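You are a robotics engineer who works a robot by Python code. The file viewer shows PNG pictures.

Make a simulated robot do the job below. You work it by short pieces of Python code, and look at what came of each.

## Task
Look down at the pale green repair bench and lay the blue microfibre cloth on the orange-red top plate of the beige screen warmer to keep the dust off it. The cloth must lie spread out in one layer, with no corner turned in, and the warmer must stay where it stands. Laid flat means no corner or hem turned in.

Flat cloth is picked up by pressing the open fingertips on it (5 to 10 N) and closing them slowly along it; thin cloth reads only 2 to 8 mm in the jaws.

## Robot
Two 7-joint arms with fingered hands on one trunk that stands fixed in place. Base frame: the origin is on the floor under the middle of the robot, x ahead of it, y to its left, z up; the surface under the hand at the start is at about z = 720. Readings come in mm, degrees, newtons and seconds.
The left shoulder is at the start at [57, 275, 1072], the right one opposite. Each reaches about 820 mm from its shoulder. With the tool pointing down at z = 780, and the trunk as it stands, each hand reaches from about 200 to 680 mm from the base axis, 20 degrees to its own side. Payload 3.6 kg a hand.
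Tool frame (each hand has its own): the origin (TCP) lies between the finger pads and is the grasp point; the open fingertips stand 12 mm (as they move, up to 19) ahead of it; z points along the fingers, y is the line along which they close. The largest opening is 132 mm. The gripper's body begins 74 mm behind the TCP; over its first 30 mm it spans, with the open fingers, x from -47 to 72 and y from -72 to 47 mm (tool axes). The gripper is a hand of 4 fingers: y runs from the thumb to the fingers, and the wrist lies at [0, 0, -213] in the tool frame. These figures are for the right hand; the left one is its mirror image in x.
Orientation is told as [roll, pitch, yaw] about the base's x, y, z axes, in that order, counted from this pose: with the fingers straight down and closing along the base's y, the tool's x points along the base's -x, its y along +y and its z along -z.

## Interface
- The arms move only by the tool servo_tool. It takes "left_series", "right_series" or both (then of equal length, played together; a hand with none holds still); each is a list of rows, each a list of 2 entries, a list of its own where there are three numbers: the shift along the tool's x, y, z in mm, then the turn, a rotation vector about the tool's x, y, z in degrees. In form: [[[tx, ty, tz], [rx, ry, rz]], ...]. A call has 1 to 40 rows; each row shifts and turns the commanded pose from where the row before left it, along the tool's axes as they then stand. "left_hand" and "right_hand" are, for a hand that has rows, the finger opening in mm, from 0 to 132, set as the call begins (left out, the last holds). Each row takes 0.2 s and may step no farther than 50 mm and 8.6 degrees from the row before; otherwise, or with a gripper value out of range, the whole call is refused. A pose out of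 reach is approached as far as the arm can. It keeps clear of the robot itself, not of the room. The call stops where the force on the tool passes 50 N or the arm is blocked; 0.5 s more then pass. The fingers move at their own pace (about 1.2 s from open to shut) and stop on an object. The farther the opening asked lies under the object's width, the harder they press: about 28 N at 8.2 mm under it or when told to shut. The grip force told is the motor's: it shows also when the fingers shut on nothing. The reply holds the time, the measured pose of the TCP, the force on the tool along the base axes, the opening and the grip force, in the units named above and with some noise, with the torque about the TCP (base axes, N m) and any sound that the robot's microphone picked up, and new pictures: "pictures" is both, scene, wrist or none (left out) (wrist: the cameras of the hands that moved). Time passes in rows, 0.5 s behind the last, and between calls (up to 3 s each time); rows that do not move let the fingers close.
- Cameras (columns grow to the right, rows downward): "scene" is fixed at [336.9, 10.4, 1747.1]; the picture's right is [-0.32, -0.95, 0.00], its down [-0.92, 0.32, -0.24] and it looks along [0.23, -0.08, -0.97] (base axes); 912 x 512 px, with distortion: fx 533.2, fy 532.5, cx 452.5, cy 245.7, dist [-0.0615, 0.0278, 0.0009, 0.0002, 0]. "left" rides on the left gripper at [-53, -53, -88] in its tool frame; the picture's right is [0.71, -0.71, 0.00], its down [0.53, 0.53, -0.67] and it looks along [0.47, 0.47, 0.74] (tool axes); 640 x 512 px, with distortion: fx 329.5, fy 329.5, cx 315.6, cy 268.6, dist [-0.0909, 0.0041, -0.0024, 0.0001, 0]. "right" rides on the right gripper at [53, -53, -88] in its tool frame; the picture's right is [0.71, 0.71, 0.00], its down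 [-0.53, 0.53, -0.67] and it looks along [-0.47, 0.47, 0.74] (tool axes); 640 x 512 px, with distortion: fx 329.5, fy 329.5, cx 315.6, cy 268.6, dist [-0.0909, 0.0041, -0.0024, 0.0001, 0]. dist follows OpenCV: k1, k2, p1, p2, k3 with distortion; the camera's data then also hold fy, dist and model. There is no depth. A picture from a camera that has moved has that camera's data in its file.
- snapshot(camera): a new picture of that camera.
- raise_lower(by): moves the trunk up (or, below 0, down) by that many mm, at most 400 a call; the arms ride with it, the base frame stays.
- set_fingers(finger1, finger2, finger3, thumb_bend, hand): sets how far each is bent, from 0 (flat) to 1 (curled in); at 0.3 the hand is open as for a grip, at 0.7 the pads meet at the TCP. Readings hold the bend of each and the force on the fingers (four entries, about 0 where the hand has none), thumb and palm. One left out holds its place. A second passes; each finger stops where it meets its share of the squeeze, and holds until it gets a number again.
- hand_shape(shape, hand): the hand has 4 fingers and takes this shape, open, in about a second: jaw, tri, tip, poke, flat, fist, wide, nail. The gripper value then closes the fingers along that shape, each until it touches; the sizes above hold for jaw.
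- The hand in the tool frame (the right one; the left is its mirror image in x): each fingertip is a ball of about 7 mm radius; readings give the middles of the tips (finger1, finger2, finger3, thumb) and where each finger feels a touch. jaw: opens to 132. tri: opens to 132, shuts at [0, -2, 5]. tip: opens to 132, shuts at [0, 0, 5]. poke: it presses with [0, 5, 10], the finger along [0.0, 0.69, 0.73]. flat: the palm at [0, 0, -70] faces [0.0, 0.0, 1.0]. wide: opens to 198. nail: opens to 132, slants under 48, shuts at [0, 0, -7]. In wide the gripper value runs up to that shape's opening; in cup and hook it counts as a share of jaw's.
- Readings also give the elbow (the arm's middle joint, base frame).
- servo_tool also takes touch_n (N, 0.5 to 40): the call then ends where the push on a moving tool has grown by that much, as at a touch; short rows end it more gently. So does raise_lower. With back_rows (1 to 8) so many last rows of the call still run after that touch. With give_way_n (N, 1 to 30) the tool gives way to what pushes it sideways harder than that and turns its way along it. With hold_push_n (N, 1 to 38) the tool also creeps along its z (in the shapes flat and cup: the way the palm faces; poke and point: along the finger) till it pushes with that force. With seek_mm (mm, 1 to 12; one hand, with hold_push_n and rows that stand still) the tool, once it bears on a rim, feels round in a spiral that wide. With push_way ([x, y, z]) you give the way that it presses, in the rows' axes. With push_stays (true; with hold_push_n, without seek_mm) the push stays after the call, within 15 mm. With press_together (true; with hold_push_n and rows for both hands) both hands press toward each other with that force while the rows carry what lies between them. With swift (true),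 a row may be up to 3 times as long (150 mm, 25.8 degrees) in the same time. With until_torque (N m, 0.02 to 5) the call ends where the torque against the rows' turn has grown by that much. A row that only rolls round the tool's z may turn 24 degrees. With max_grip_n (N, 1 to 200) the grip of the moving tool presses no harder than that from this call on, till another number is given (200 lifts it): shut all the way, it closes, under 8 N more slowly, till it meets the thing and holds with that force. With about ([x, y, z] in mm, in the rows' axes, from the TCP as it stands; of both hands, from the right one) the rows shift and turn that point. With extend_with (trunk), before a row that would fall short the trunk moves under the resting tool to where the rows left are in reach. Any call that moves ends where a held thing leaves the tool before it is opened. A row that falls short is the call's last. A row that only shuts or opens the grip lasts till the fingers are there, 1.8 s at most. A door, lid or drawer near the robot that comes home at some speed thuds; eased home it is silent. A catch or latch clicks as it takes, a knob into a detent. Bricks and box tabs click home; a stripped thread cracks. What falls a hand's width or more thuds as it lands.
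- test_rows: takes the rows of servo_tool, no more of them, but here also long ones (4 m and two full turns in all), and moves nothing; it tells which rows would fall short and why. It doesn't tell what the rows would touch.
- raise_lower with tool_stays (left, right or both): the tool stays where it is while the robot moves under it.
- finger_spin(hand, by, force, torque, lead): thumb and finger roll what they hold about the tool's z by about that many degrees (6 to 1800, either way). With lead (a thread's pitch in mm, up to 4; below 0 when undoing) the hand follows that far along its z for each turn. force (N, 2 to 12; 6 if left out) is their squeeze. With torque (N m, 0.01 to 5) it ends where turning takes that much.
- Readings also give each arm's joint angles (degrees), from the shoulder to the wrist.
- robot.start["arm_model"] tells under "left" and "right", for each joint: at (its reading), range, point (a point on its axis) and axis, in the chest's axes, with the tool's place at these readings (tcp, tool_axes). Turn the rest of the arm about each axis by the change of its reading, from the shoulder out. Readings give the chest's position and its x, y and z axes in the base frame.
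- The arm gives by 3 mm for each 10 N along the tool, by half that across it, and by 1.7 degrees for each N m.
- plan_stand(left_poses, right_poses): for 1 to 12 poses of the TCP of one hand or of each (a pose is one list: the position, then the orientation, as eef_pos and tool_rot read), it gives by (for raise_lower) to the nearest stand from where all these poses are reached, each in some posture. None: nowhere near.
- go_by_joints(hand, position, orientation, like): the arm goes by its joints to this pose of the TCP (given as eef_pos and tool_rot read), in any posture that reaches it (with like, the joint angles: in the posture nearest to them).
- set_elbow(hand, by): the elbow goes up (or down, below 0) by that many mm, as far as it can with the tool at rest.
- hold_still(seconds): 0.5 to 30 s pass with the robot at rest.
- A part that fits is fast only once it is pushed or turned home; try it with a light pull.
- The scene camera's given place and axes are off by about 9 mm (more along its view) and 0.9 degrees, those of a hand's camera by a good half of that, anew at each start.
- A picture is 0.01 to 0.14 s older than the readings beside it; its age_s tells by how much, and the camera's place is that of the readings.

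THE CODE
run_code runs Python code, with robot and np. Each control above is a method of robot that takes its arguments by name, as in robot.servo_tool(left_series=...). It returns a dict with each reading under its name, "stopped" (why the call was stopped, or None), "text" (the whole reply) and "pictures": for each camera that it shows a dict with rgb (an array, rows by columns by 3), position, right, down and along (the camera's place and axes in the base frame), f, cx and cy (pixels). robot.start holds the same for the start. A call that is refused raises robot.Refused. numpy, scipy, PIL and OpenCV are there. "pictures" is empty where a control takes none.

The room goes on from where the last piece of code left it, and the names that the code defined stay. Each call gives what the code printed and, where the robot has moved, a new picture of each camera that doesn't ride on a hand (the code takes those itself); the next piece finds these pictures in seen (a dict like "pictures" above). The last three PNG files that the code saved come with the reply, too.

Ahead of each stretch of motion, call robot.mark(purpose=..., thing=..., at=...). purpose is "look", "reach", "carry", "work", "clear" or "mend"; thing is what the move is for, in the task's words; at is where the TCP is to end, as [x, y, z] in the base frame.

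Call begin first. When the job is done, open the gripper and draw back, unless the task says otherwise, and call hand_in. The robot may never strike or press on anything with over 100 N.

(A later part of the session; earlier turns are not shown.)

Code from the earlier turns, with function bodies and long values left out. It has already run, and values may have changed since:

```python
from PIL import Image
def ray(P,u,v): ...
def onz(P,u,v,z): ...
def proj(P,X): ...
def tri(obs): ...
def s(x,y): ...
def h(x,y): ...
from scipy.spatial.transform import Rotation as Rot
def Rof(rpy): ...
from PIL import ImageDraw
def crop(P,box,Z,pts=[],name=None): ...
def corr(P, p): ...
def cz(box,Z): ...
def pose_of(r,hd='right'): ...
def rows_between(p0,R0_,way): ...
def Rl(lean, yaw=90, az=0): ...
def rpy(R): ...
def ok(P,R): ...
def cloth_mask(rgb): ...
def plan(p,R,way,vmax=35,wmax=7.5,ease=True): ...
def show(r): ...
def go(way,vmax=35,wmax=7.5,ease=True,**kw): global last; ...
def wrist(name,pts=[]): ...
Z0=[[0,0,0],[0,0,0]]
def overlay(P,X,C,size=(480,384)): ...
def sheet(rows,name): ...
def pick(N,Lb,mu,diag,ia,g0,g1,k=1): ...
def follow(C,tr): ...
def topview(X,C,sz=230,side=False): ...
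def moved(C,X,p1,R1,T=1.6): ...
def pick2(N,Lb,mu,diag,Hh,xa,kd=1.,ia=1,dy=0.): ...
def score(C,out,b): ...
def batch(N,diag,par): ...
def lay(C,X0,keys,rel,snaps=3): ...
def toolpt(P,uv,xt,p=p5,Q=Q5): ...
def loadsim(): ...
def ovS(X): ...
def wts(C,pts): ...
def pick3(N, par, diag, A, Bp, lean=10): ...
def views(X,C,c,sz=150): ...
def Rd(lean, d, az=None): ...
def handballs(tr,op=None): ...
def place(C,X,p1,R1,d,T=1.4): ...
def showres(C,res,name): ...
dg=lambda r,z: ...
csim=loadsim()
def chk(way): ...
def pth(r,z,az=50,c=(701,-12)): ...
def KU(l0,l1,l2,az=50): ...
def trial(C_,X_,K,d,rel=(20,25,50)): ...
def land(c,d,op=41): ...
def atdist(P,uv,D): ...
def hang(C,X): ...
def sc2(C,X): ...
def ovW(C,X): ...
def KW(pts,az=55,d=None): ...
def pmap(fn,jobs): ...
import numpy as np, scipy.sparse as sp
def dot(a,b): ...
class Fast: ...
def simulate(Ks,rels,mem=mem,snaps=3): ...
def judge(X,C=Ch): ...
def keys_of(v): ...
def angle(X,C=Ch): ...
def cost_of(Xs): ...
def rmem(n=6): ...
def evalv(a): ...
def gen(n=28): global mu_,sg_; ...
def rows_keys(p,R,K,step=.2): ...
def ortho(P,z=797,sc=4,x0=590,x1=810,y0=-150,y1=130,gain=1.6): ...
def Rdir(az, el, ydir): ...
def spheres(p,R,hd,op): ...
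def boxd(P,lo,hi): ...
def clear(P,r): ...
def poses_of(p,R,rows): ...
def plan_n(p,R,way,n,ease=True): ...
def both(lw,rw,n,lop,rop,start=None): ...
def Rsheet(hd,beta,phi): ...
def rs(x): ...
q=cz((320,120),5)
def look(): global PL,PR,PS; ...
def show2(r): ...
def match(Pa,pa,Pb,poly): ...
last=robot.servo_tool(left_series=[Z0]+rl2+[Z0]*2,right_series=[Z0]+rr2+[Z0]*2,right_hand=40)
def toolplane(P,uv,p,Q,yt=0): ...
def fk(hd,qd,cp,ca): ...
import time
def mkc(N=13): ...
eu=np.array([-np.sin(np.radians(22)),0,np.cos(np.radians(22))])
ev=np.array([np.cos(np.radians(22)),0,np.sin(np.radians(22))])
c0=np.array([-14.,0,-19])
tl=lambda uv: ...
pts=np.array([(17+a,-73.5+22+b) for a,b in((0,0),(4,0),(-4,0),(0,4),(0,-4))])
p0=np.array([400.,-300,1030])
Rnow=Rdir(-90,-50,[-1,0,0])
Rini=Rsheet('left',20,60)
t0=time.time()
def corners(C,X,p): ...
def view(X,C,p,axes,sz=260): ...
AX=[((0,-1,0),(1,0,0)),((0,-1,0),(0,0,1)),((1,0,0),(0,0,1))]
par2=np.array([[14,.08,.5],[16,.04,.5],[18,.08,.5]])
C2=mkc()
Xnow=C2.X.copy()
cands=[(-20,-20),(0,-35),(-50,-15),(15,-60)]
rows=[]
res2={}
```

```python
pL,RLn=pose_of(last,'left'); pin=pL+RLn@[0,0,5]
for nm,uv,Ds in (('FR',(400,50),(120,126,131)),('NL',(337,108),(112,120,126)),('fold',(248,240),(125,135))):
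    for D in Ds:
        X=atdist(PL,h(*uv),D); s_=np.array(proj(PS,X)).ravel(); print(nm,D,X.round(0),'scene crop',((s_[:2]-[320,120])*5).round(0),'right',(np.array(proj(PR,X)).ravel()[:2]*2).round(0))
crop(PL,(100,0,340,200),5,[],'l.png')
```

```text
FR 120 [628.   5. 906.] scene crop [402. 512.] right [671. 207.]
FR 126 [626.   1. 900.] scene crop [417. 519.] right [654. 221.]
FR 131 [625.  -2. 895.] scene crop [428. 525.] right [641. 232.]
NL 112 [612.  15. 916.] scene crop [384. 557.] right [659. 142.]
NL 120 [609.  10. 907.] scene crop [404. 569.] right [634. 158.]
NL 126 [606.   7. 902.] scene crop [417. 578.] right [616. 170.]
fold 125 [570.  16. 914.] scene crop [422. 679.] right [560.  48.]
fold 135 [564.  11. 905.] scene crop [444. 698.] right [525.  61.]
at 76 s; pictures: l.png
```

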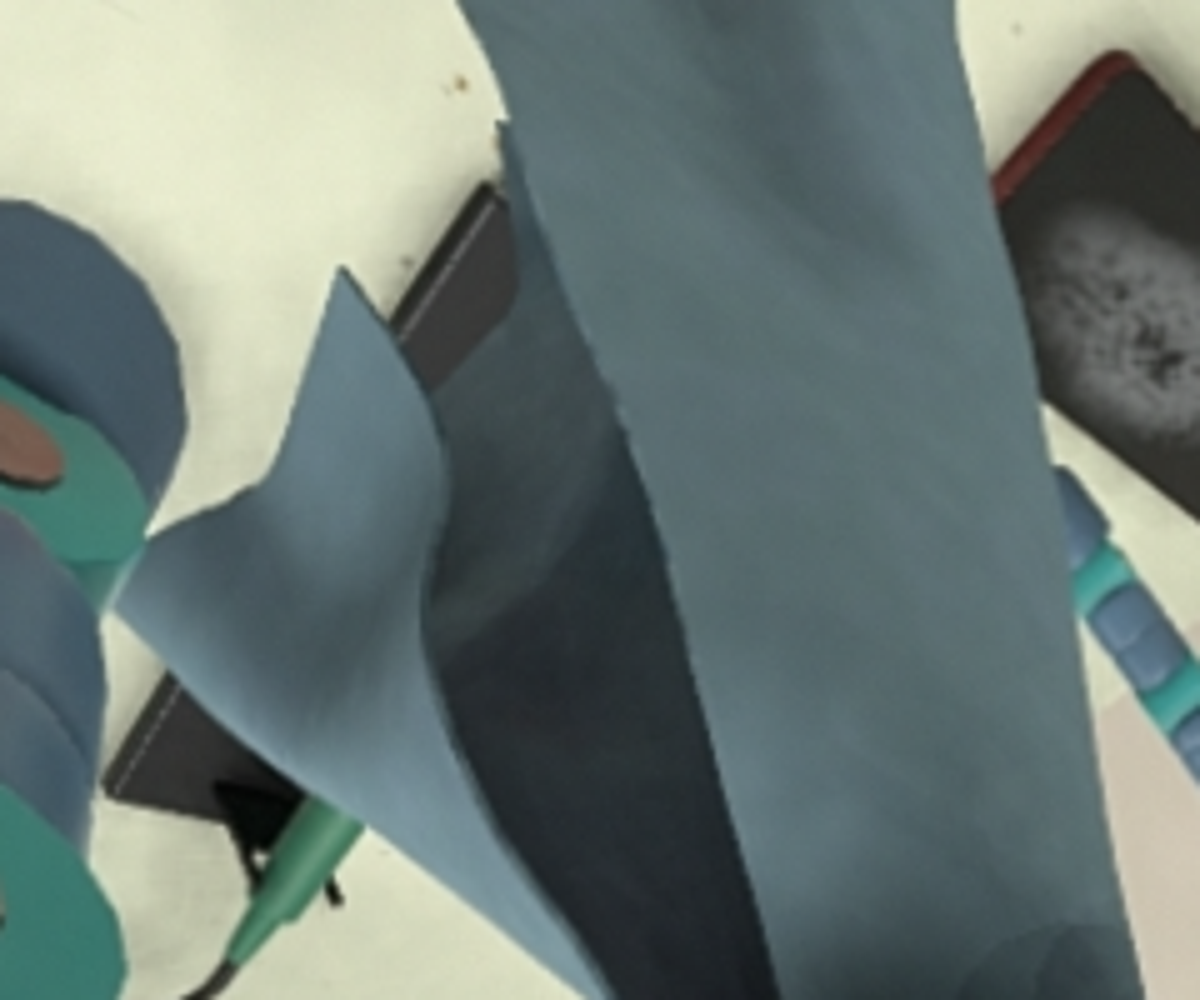

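```python
Rz=lambda a:Rot.from_euler('z',a,degrees=True).as_matrix()
def Rs2(hd,beta,phi):  # thumb near/below
    R=Rsheet(hd,beta,phi).copy(); R[:,:2]*=-1; return R
Rpres=Rz(85)@Rsheet('left',18,-8); pLp=np.array([565.,5,1020])
Rpre=Rdir(48,3,[1,-1,0]); pRp=np.array([468.,-85,895])
print(Rpres.round(2))
rl,rr=both([(pLp,Rpres)],[(pRp,Rpre)],14,0,30)
print(robot.test_rows(left_series=rl,right_series=rr)['text'])
st={'left':(pLp,Rpres),'right':(pRp,Rpre)}
for lw,rw in ((((700,55,950),Rs2('left',55,55)),((700,-63,950),Rs2('right',25,55))),):
    a=plan_n(*st['left'],[(np.array(lw[0],float),lw[1]),(np.array([750.,55,930]),Rs2('left',55,65)),(np.array([640.,55,842]),Rs2('left',60,65))],24)
    b=plan_n(*st['right'],[(np.array(rw[0],float),rw[1]),(np.array([750.,-63,930]),Rs2('right',25,65)),(np.array([640.,-63,842]),Rs2('right',25,65))],24)
    print(robot.test_rows(left_series=rl+a,right_series=rr+b)['text'])
```

```text
[[ 0.95 -0.09  0.3 ]
 [-0.04 -0.99 -0.16]
 [ 0.31  0.14 -0.94]]
{'R iron': 38} max step [np.float64(12.8), np.float64(7.1)]
every row is in reach
left fingertips at the last pose, as now bent (base frame): [[496.0, 8.0, 994.0], [567.0, -2.0, 1017.0], [638.0, 2.0, 1040.0], [568.0, 9.0, 1014.0]]
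right fingertips at the last pose, as now bent (base frame): [[457.0, -96.0, 991.0], [490.0, -98.0, 896.0], [463.0, -88.0, 798.0], [450.0, -63.0, 896.0]]
every row is in reach
left fingertips at the last pose, as now bent (base frame): [[584.0, 14.0, 869.0], [646.0, 51.0, 848.0], [702.0, 89.0, 814.0], [641.0, 50.0, 837.0]]
right fingertips at the last pose, as now bent (base frame): [[594.0, 21.0, 864.0], [655.0, -60.0, 865.0], [668.0, -154.0, 829.0], [631.0, -60.0, 817.0]]
at 77 s; pictures: scene
```

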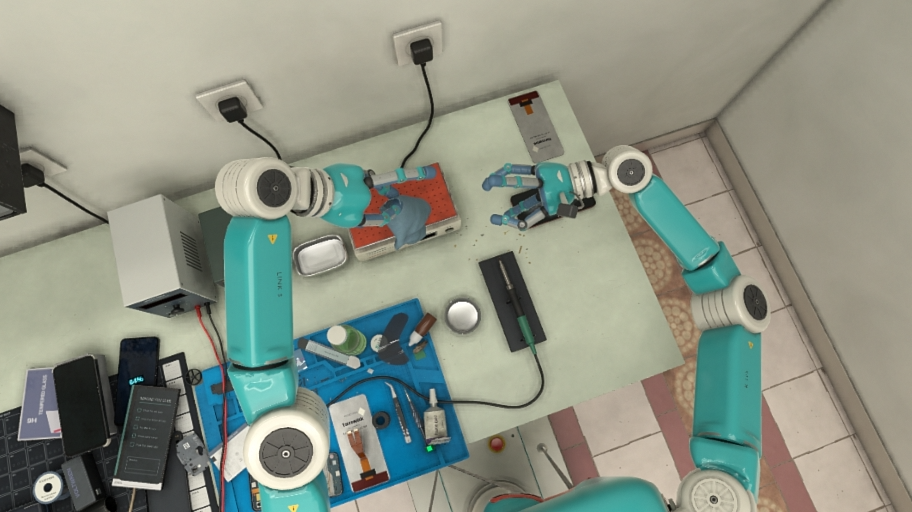

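```python
robot.mark(purpose='reach',thing='second corner of the blue microfibre cloth',at=[468,-85,895])
rl,rr=both([(pLp,Rpres)],[(pRp,Rpre)],15,0,30)
last=robot.servo_tool(left_series=rl,right_series=rr,right_hand=28)
show2(last); look()
```

```text
{'R iron': 38} max step [np.float64(11.8), np.float64(6.5)]
None 80.2
left [564.5, 4.5, 1021.3] [8.4, 18.0, 177.4] [-0.4, 0.2, 0.6] 0.1 18.0 [[-75.3, -0.8, 3.4], [-0.1, 6.0, 5.7], [75.0, 0.1, 4.3], [0.6, -4.5, 6.7]] [142.6, 31.1, -109.1, 61.4, -45.7, 73.3, 136.8]
right [465.1, -84.5, 895.3] [-179.7, 86.9, 48.5] [-0.8, -0.5, 0.3] 27.9 0.1 [[96.4, 0.5, -9.2], [0.1, 21.3, 4.4], [-93.8, -0.1, -7.0], [0.7, -21.0, 5.1]] [96.1, 71.7, -103.9, 139.7, 136.6, 49.2, 39.1]
at 80 s; pictures: scene, l.png, r.png, s.png
```

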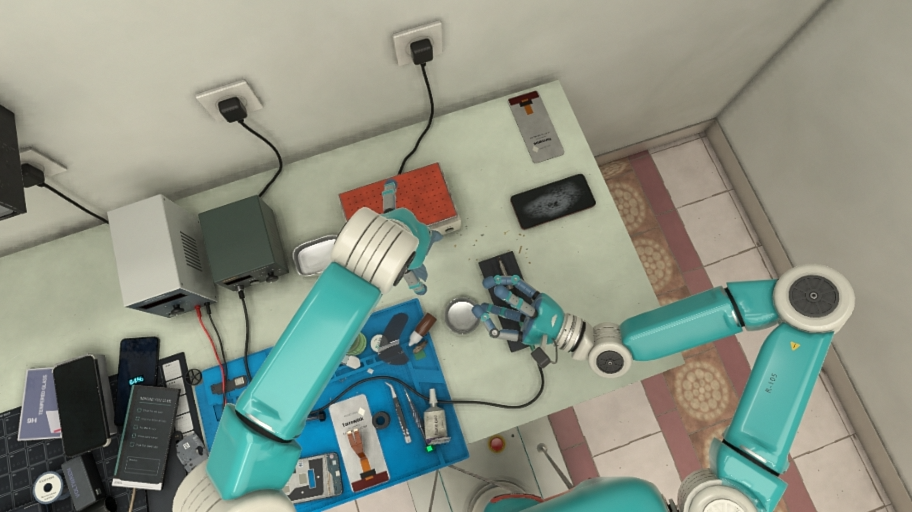

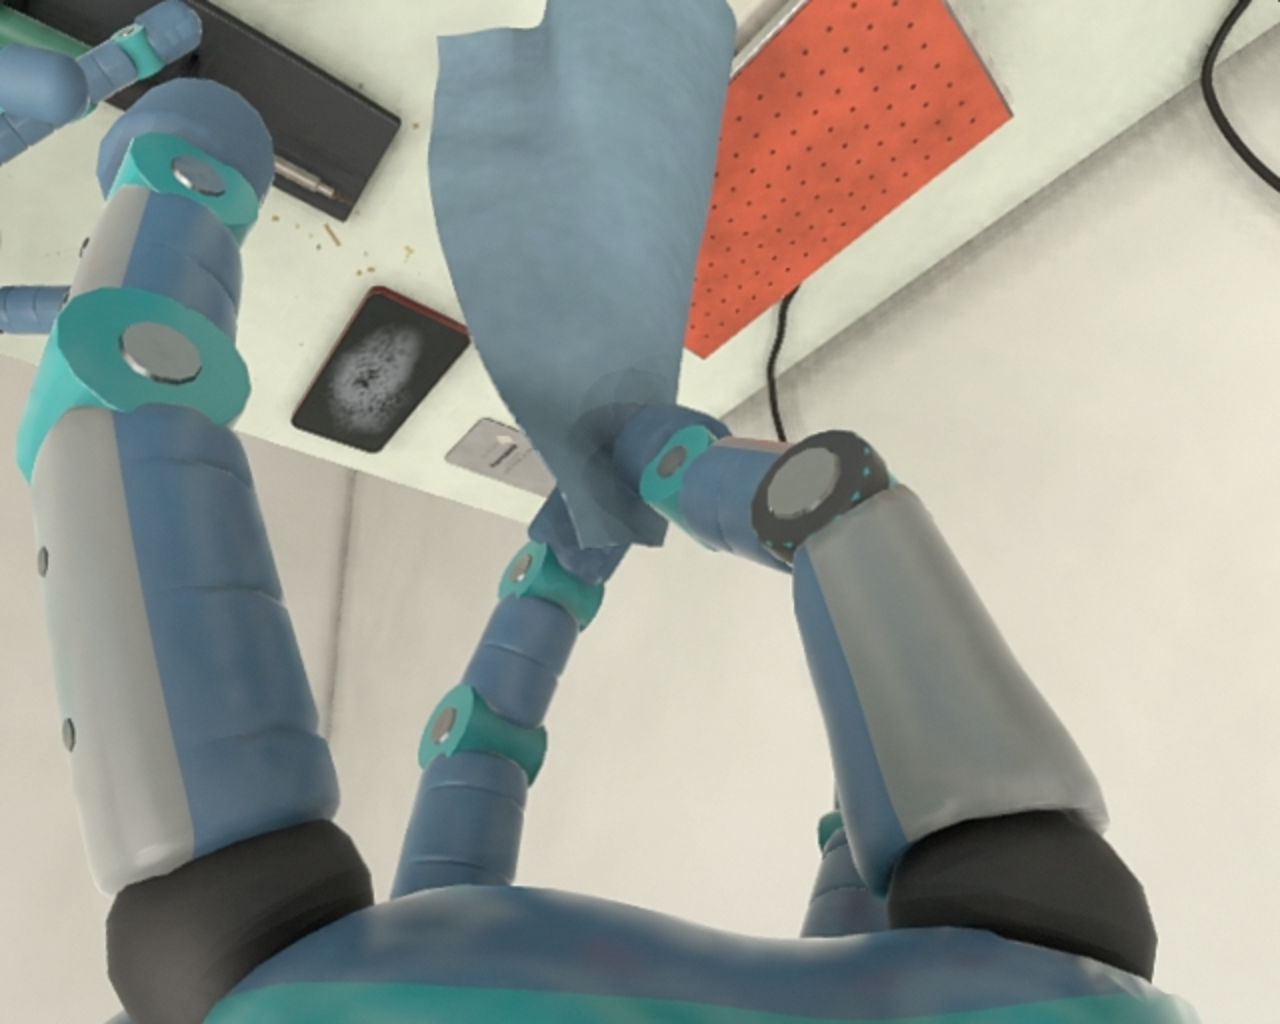

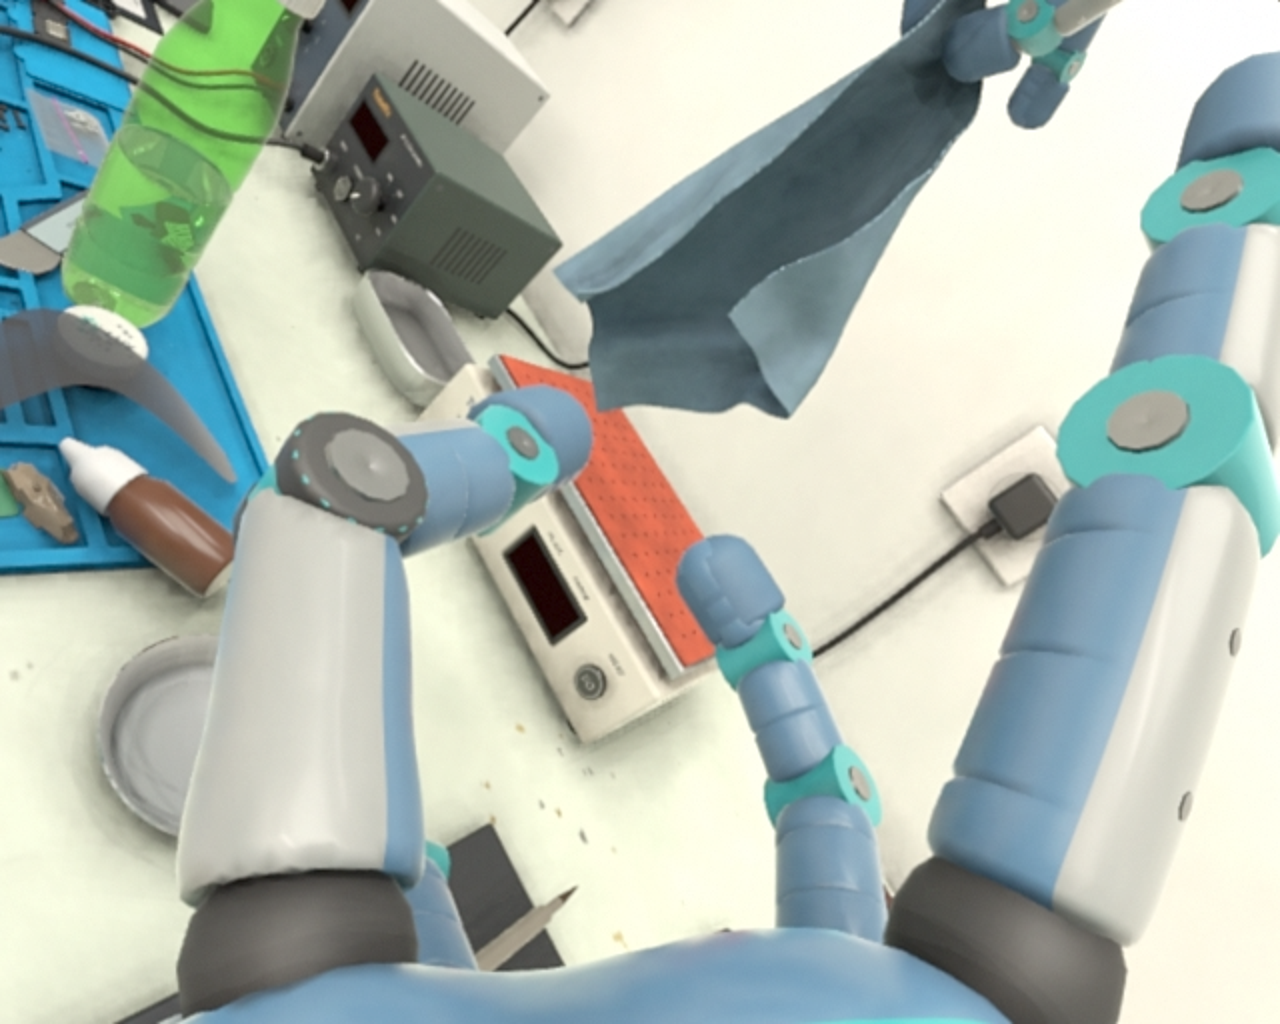

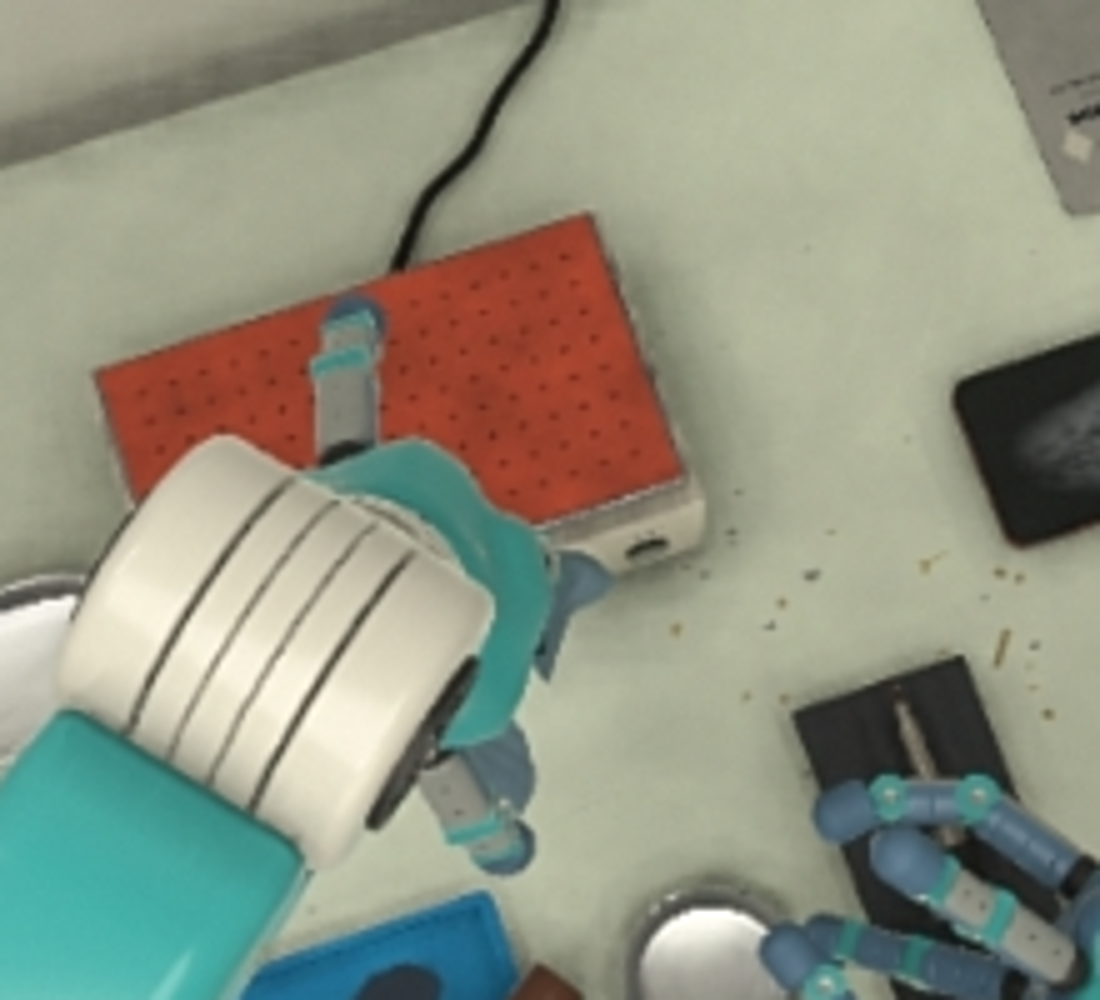

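```python
cF=tri([(PL,*h(438,37)),(PR,*h(554,271))]); print('corner',cF)
up=[(554,271),(600,240),(640,213),(700,171),(760,128),(820,90),(870,60)]
lo=[(554,271),(567,287),(583,301),(590,312),(593,330),(589,350)]
for p in ((435,90),(429,160),(440,240),(470,340)): print('up',p,match(PL,p,PR,up))
for p in ((470,34),(500,28),(540,27)): print('lo',p,match(PL,p,PR,lo))
print('NL',tri([(PR,*h(729,314)),(PS,*q(548,682))]))
crop(PR,(250,80,430,224),6,[],'r.png'); crop(PL,(190,0,370,144),6,[],'l.png')
```

```text
corner (array([522.7,   3.3, 890.7]), [5.9, 5.9])
up (435, 90) (array([526.3,   2.5, 926.9]), [0.1, 0.1])
up (429, 160) (array([528.2,  -0.9, 947.5]), [0.1, 0.1])
up (440, 240) (array([532.8,  -2.7, 968.3]), [0.2, 0.2])
up (470, 340) (array([540.6,  -3.8, 986.3]), [1.9, 1.9])
lo (470, 34) (array([533.7,   2.2, 885.8]), [0.0, 0.0])
lo (500, 28) (array([539.4,   7.4, 883.9]), [0.1, 0.1])
lo (540, 27) (array([548. ,  13.1, 881. ]), [0.1, 0.1])
NL (array([556.5, -21.4, 914.9]), [0.2, 0.2])
at 80 s; pictures: r.png, l.png
```

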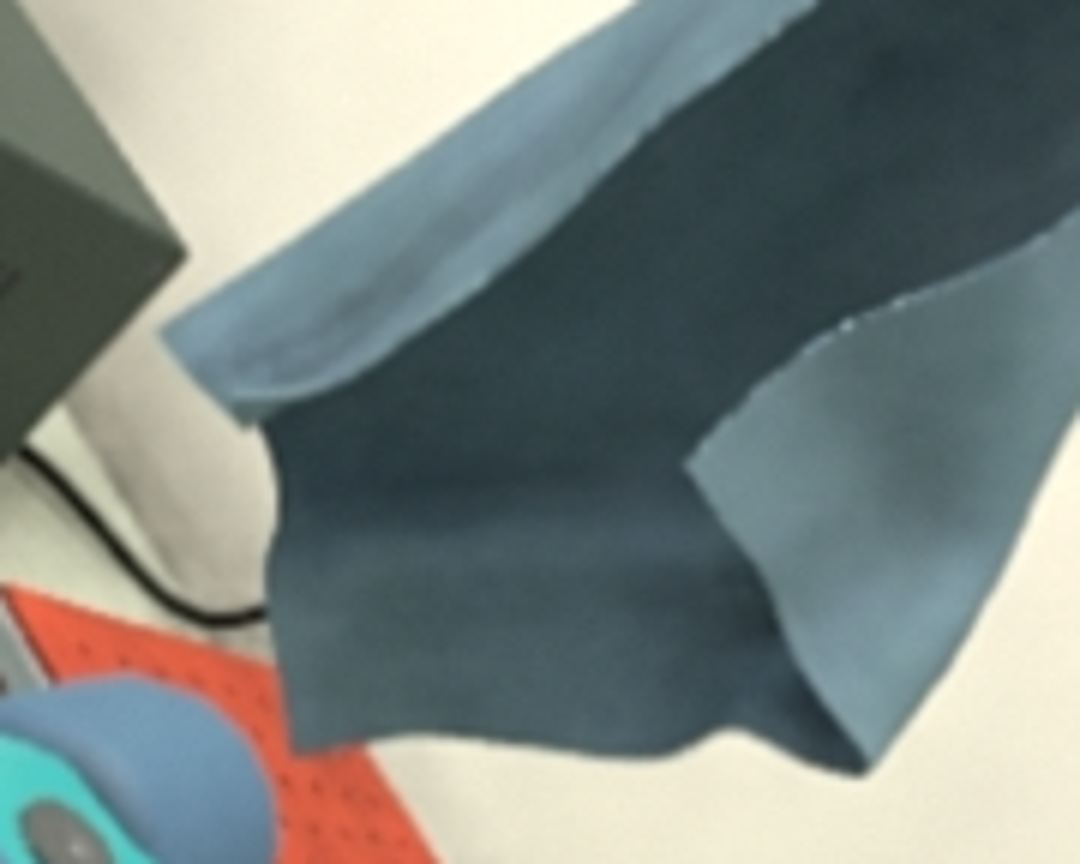

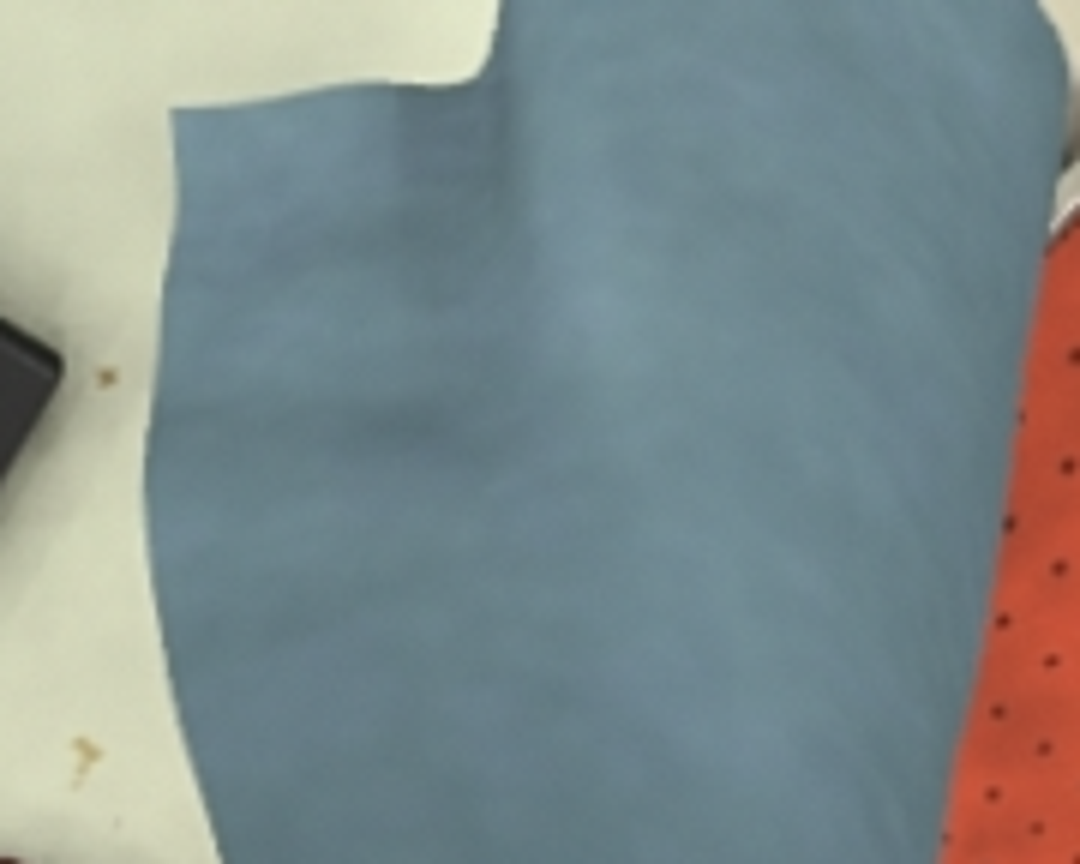

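```python
c6=lambda x,y:(2*(250+x/6),2*(80+y/6))
cF=tri([(PL,*h(438,37)),(PR,*h(*c6(246,431)))]); print('corner',cF)
up=[c6(*p) for p in((246,431),(265,417),(340,388),(440,320),(560,225),(650,130),(800,10))]+[(860,68)]
lo=[c6(*p) for p in((246,431),(228,408),(195,372),(160,335))]
for p in ((438,60),(435,90),(429,160),(440,240),(470,340)): print('up',p,match(PL,p,PR,up))
for p in ((470,34),(500,28),(540,27)): print('lo',p,match(PL,p,PR,lo))
for X in (cF[0],): print((np.array(proj(PS,X)).ravel()[:2]-[320,120])*5)
print(last['right_eef_pos'],last['right_elbow'])
```

```text
corner (array([527. ,  -2.2, 887.7]), [0.5, 0.5])
up (438, 60) (array([528.8,  -4.1, 896.2]), [0.1, 0.1])
up (435, 90) (array([529.9,  -6.3, 906.7]), [0.0, 0.0])
up (429, 160) (array([531. ,  -7.6, 935.1]), [0.1, 0.1])
up (440, 240) (array([534.6,  -6.5, 962.4]), [0.1, 0.1])
up (470, 340) (array([540.9,  -4.3, 984.1]), [3.0, 3.0])
lo (470, 34) (array([533.5,   2.5, 885.5]), [0.4, 0.4])
lo (500, 28) (array([539.5,   7.2, 883.1]), [0.0, 0.0])
lo (540, 27) (array([548.1,  13.1, 880.3]), [0.1, 0.1])
[523.14052052 802.18866771]
[465.1, -84.5, 895.3] [292.0, -499.5, 1018.3]
at 80 s; pictures: none, as the robot has not moved
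```

```python
cn=np.array([527,-2.2,887.7]); elo=np.array([.77,.58,-.27]); eup=np.array([.14,-.2,.97])
pc=cn+19*elo+16*eup
Rg=Rdir(40,15,[.643,-.766,-.17]); pg=pc-5.5*Rg[:,2]; print(pc,pg,Rg.round(2))
rl,rr=both(None,[(pg-42*Rg[:,2],Rg),(pg,Rg)],11,0,24)
t=robot.test_rows(right_series=rr); print(t['text'])
if 'every row is in reach' in t['text']:
    robot.mark(purpose='reach',thing='second corner of the blue microfibre cloth',at=pg.round().tolist())
    last=robot.servo_tool(right_series=rr,right_hand=24)
    show2(last); look()
```

```text
[543.87   5.62 898.09] [539.80031839   2.20513166 896.66649525] [[-0.09  0.67  0.74]
 [-0.29 -0.73  0.62]
 [ 0.95 -0.16  0.26]]
{'R iron': 5, 'hands': 32} max step [np.float64(13.2), np.float64(2.8)]
every row is in reach
right fingertips at the last pose, as now bent (base frame): [[525.0, -31.0, 986.0], [559.0, -10.0, 895.0], [544.0, 25.0, 805.0], [531.0, 20.0, 901.0]]
None 84.5
left [564.7, 4.1, 1021.2] [8.4, 18.0, 177.3] [0.2, -0.5, 0.3] 0.1 18.0 [[-75.3, -0.8, 3.4], [-0.1, 6.0, 5.7], [75.0, 0.1, 4.3], [0.6, -4.5, 6.7]] [142.6, 31.1, -109.0, 61.4, -45.7, 73.4, 136.7]
right [541.7, 2.8, 897.4] [-148.2, 72.3, 73.1] [-0.2, -0.7, -0.1] 24.4 0.1 [[96.4, 0.5, -9.2], [-0.1, 19.9, 4.9], [-92.5, -0.4, -7.2], [-0.3, -18.7, 4.6]] [89.9, 46.1, -94.5, 117.6, 137.5, 62.5, 43.5]
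at 84 s; pictures: scene, l.png, r.png, s.png
```

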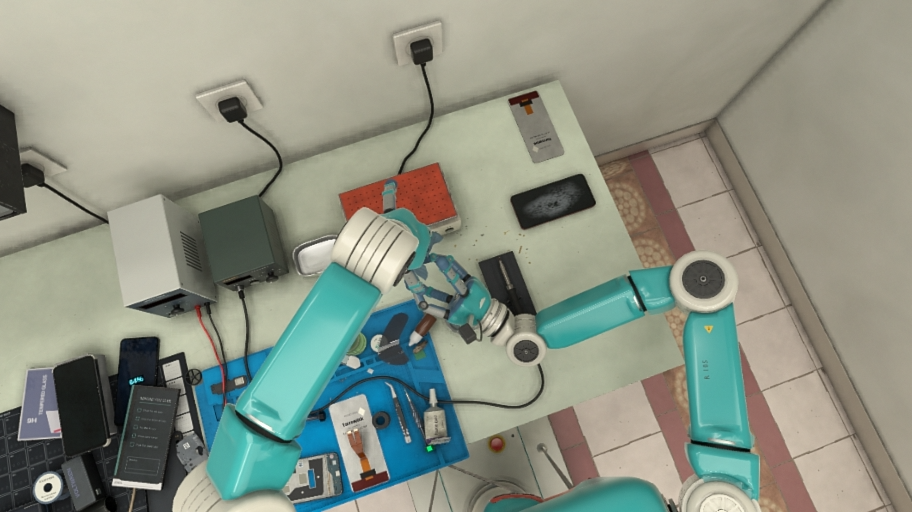

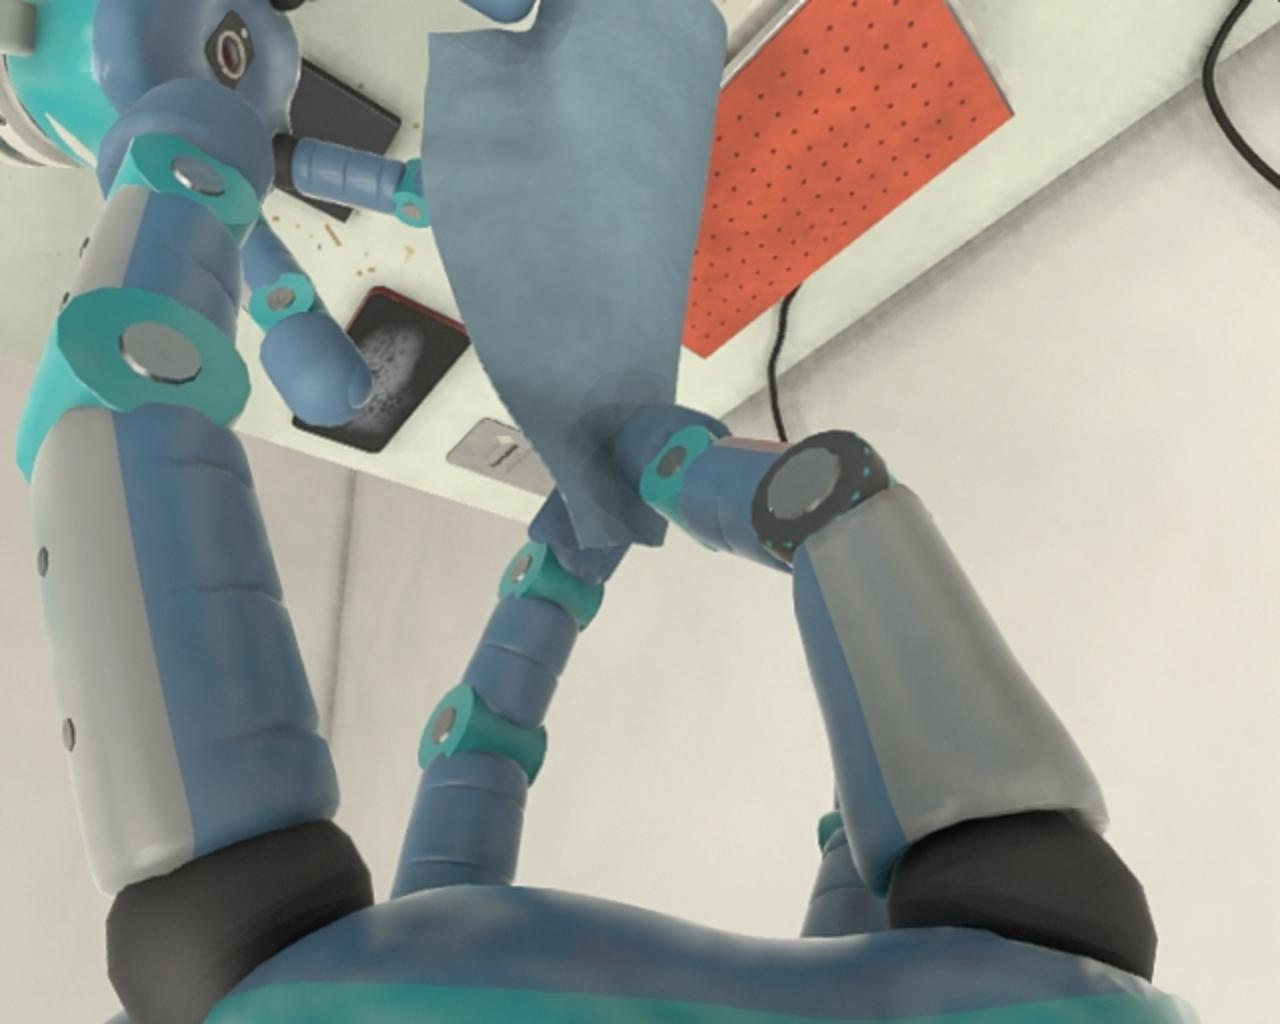

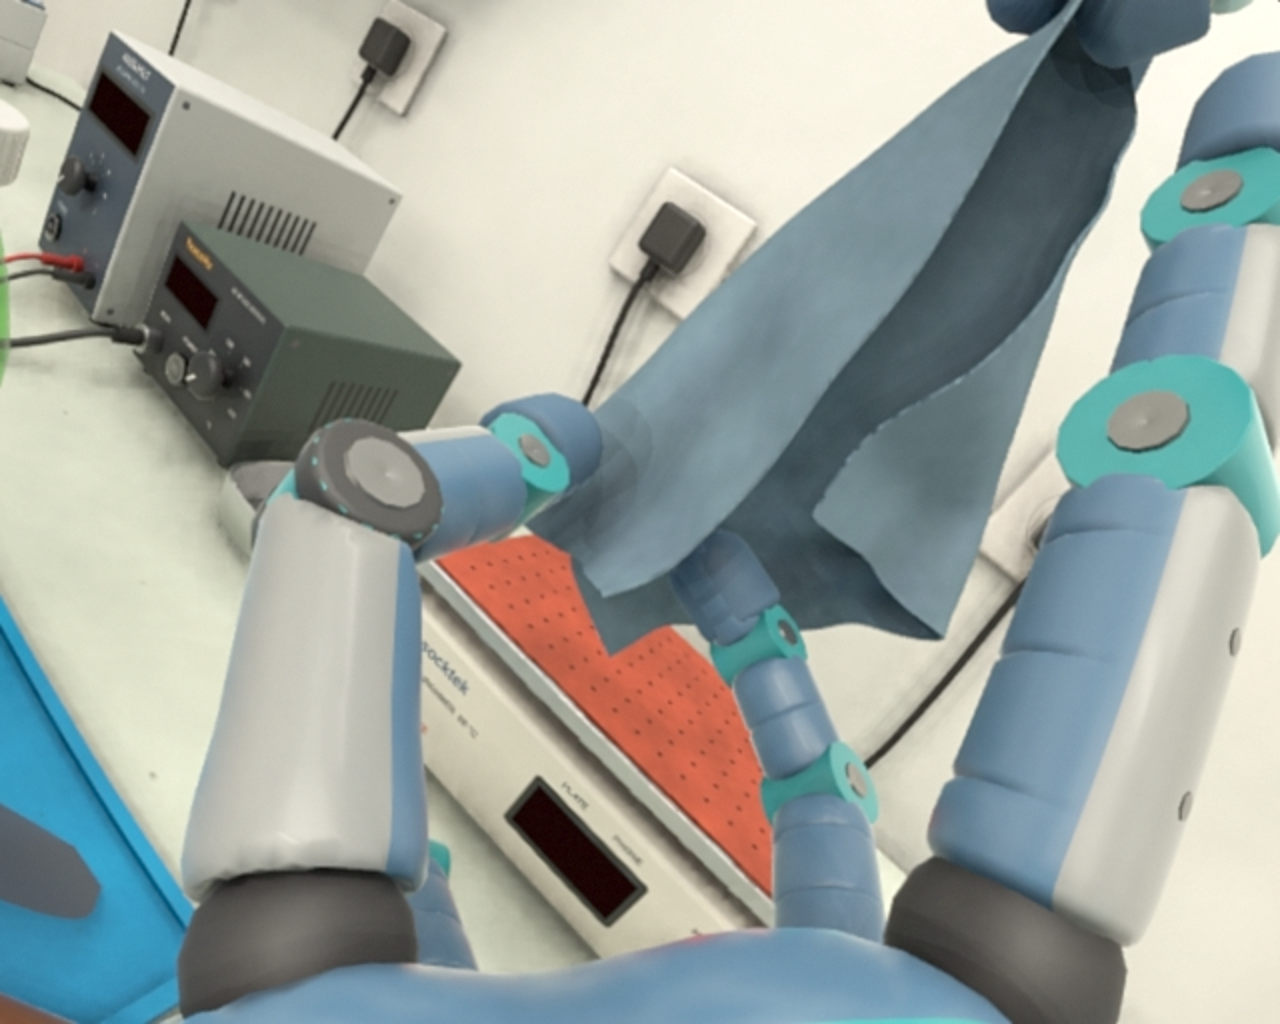

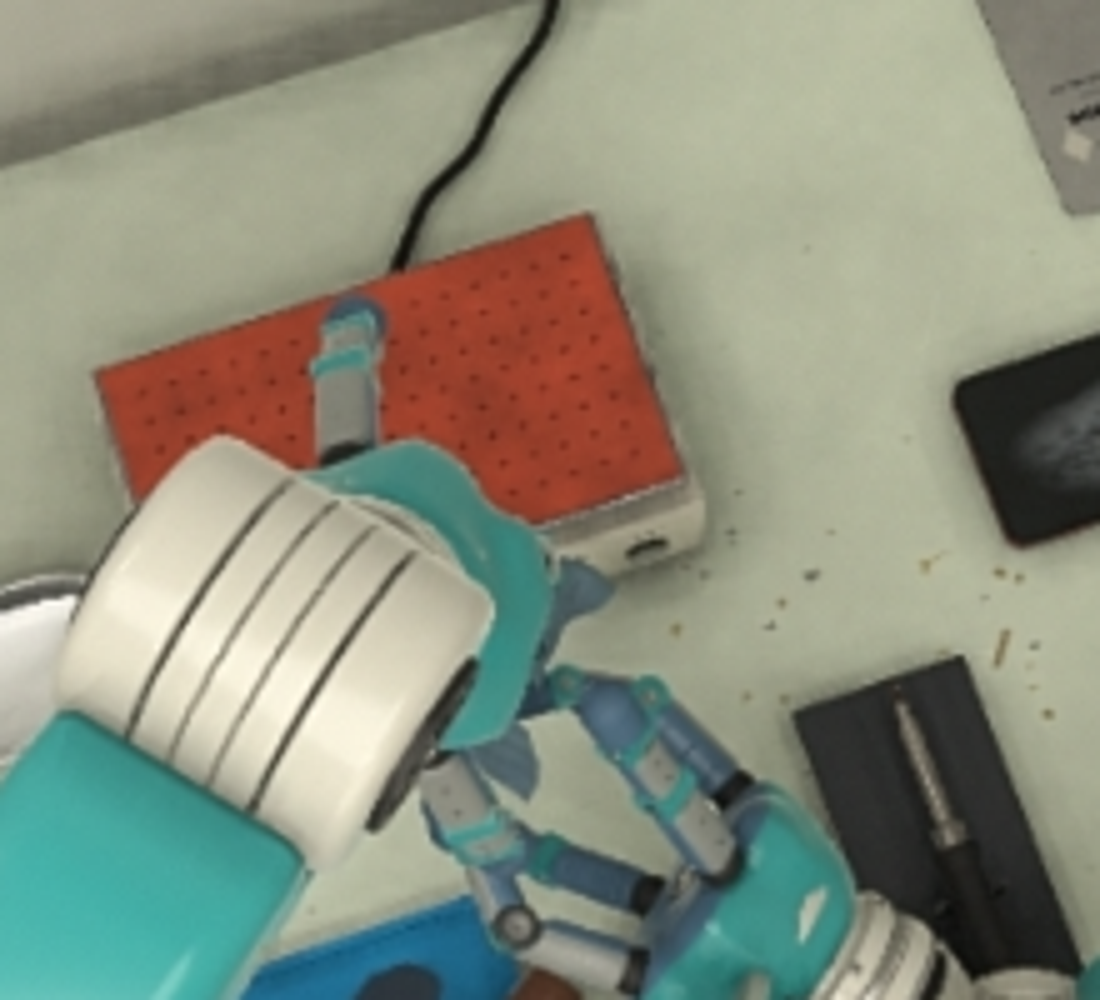

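```python
pR,RRn=pose_of(last,'right')
X,e=tri([(PL,*h(429,33)),(PR,*h(603,596))]); print(X,e,'tool',((X-pR)@RRn).round(1))
for p in ((427,70),(423,150)): 
    Y,e=match(PL,p,PR,[(603,596),(660,575),(720,525),(790,440),(840,372),(900,300)]); print(((Y-pR)@RRn).round(1),e)
for p in ((490,28),(530,27)):
    Y,e=match(PL,p,PR,[(603,596),(585,570),(560,548),(527,527)]); print(((Y-pR)@RRn).round(1),e)
print(np.array(proj(PR,pR+RRn@[0,0,5.5]))*2, np.array(proj(PL,pR+RRn@[0,0,5.5]))*2)
```

```text
[525.1  -2.8 890.6] [0.8, 0.8] tool [ -3.4  -5.9 -17.5]
[  4.3  -2.1 -16.7] [0.0, 0.0]
[34.  -3.  -8.5] [0.0, 0.0]
[-11.   -4.4  -4. ] [0.0, 0.0]
[-17.4  -1.5   4.7] [0.0, 0.0]
[[639.17682602 506.91590355]] [[518.20083821  72.6753095 ]]
at 84 s; pictures: none, as the robot has not moved
```

```python
last=robot.servo_tool(right_series=[Z0,Z0],right_hand=0,max_grip_n=18)
show2(last); look()
```

```text
stopped in row 2 (right hand): the force on the tool passed its limit at 70 N (the readings are from after the stop); the commanded pose is now the measured one 86.2
left [564.8, 4.1, 1021.1] [8.4, 18.0, 177.3] [0.3, 0.6, 0.2] 0.1 18.1 [[-75.3, -0.8, 3.4], [-0.1, 6.0, 5.7], [75.0, 0.1, 4.3], [0.6, -4.5, 6.7]] [142.6, 31.1, -109.0, 61.4, -45.7, 73.4, 136.7]
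right [541.5, 2.5, 897.4] [-148.3, 72.5, 73.2] [-0.3, -1.1, 0.3] 0.1 17.8 [[85.7, 0.6, -1.3], [-0.4, 3.7, 4.1], [-85.1, 0.5, -1.7], [-0.3, -6.8, 6.1]] [89.9, 46.2, -94.5, 117.6, 137.6, 62.5, 43.4]
at 86 s; hardest force stop 70 N; pictures: scene, l.png, r.png, s.png
```

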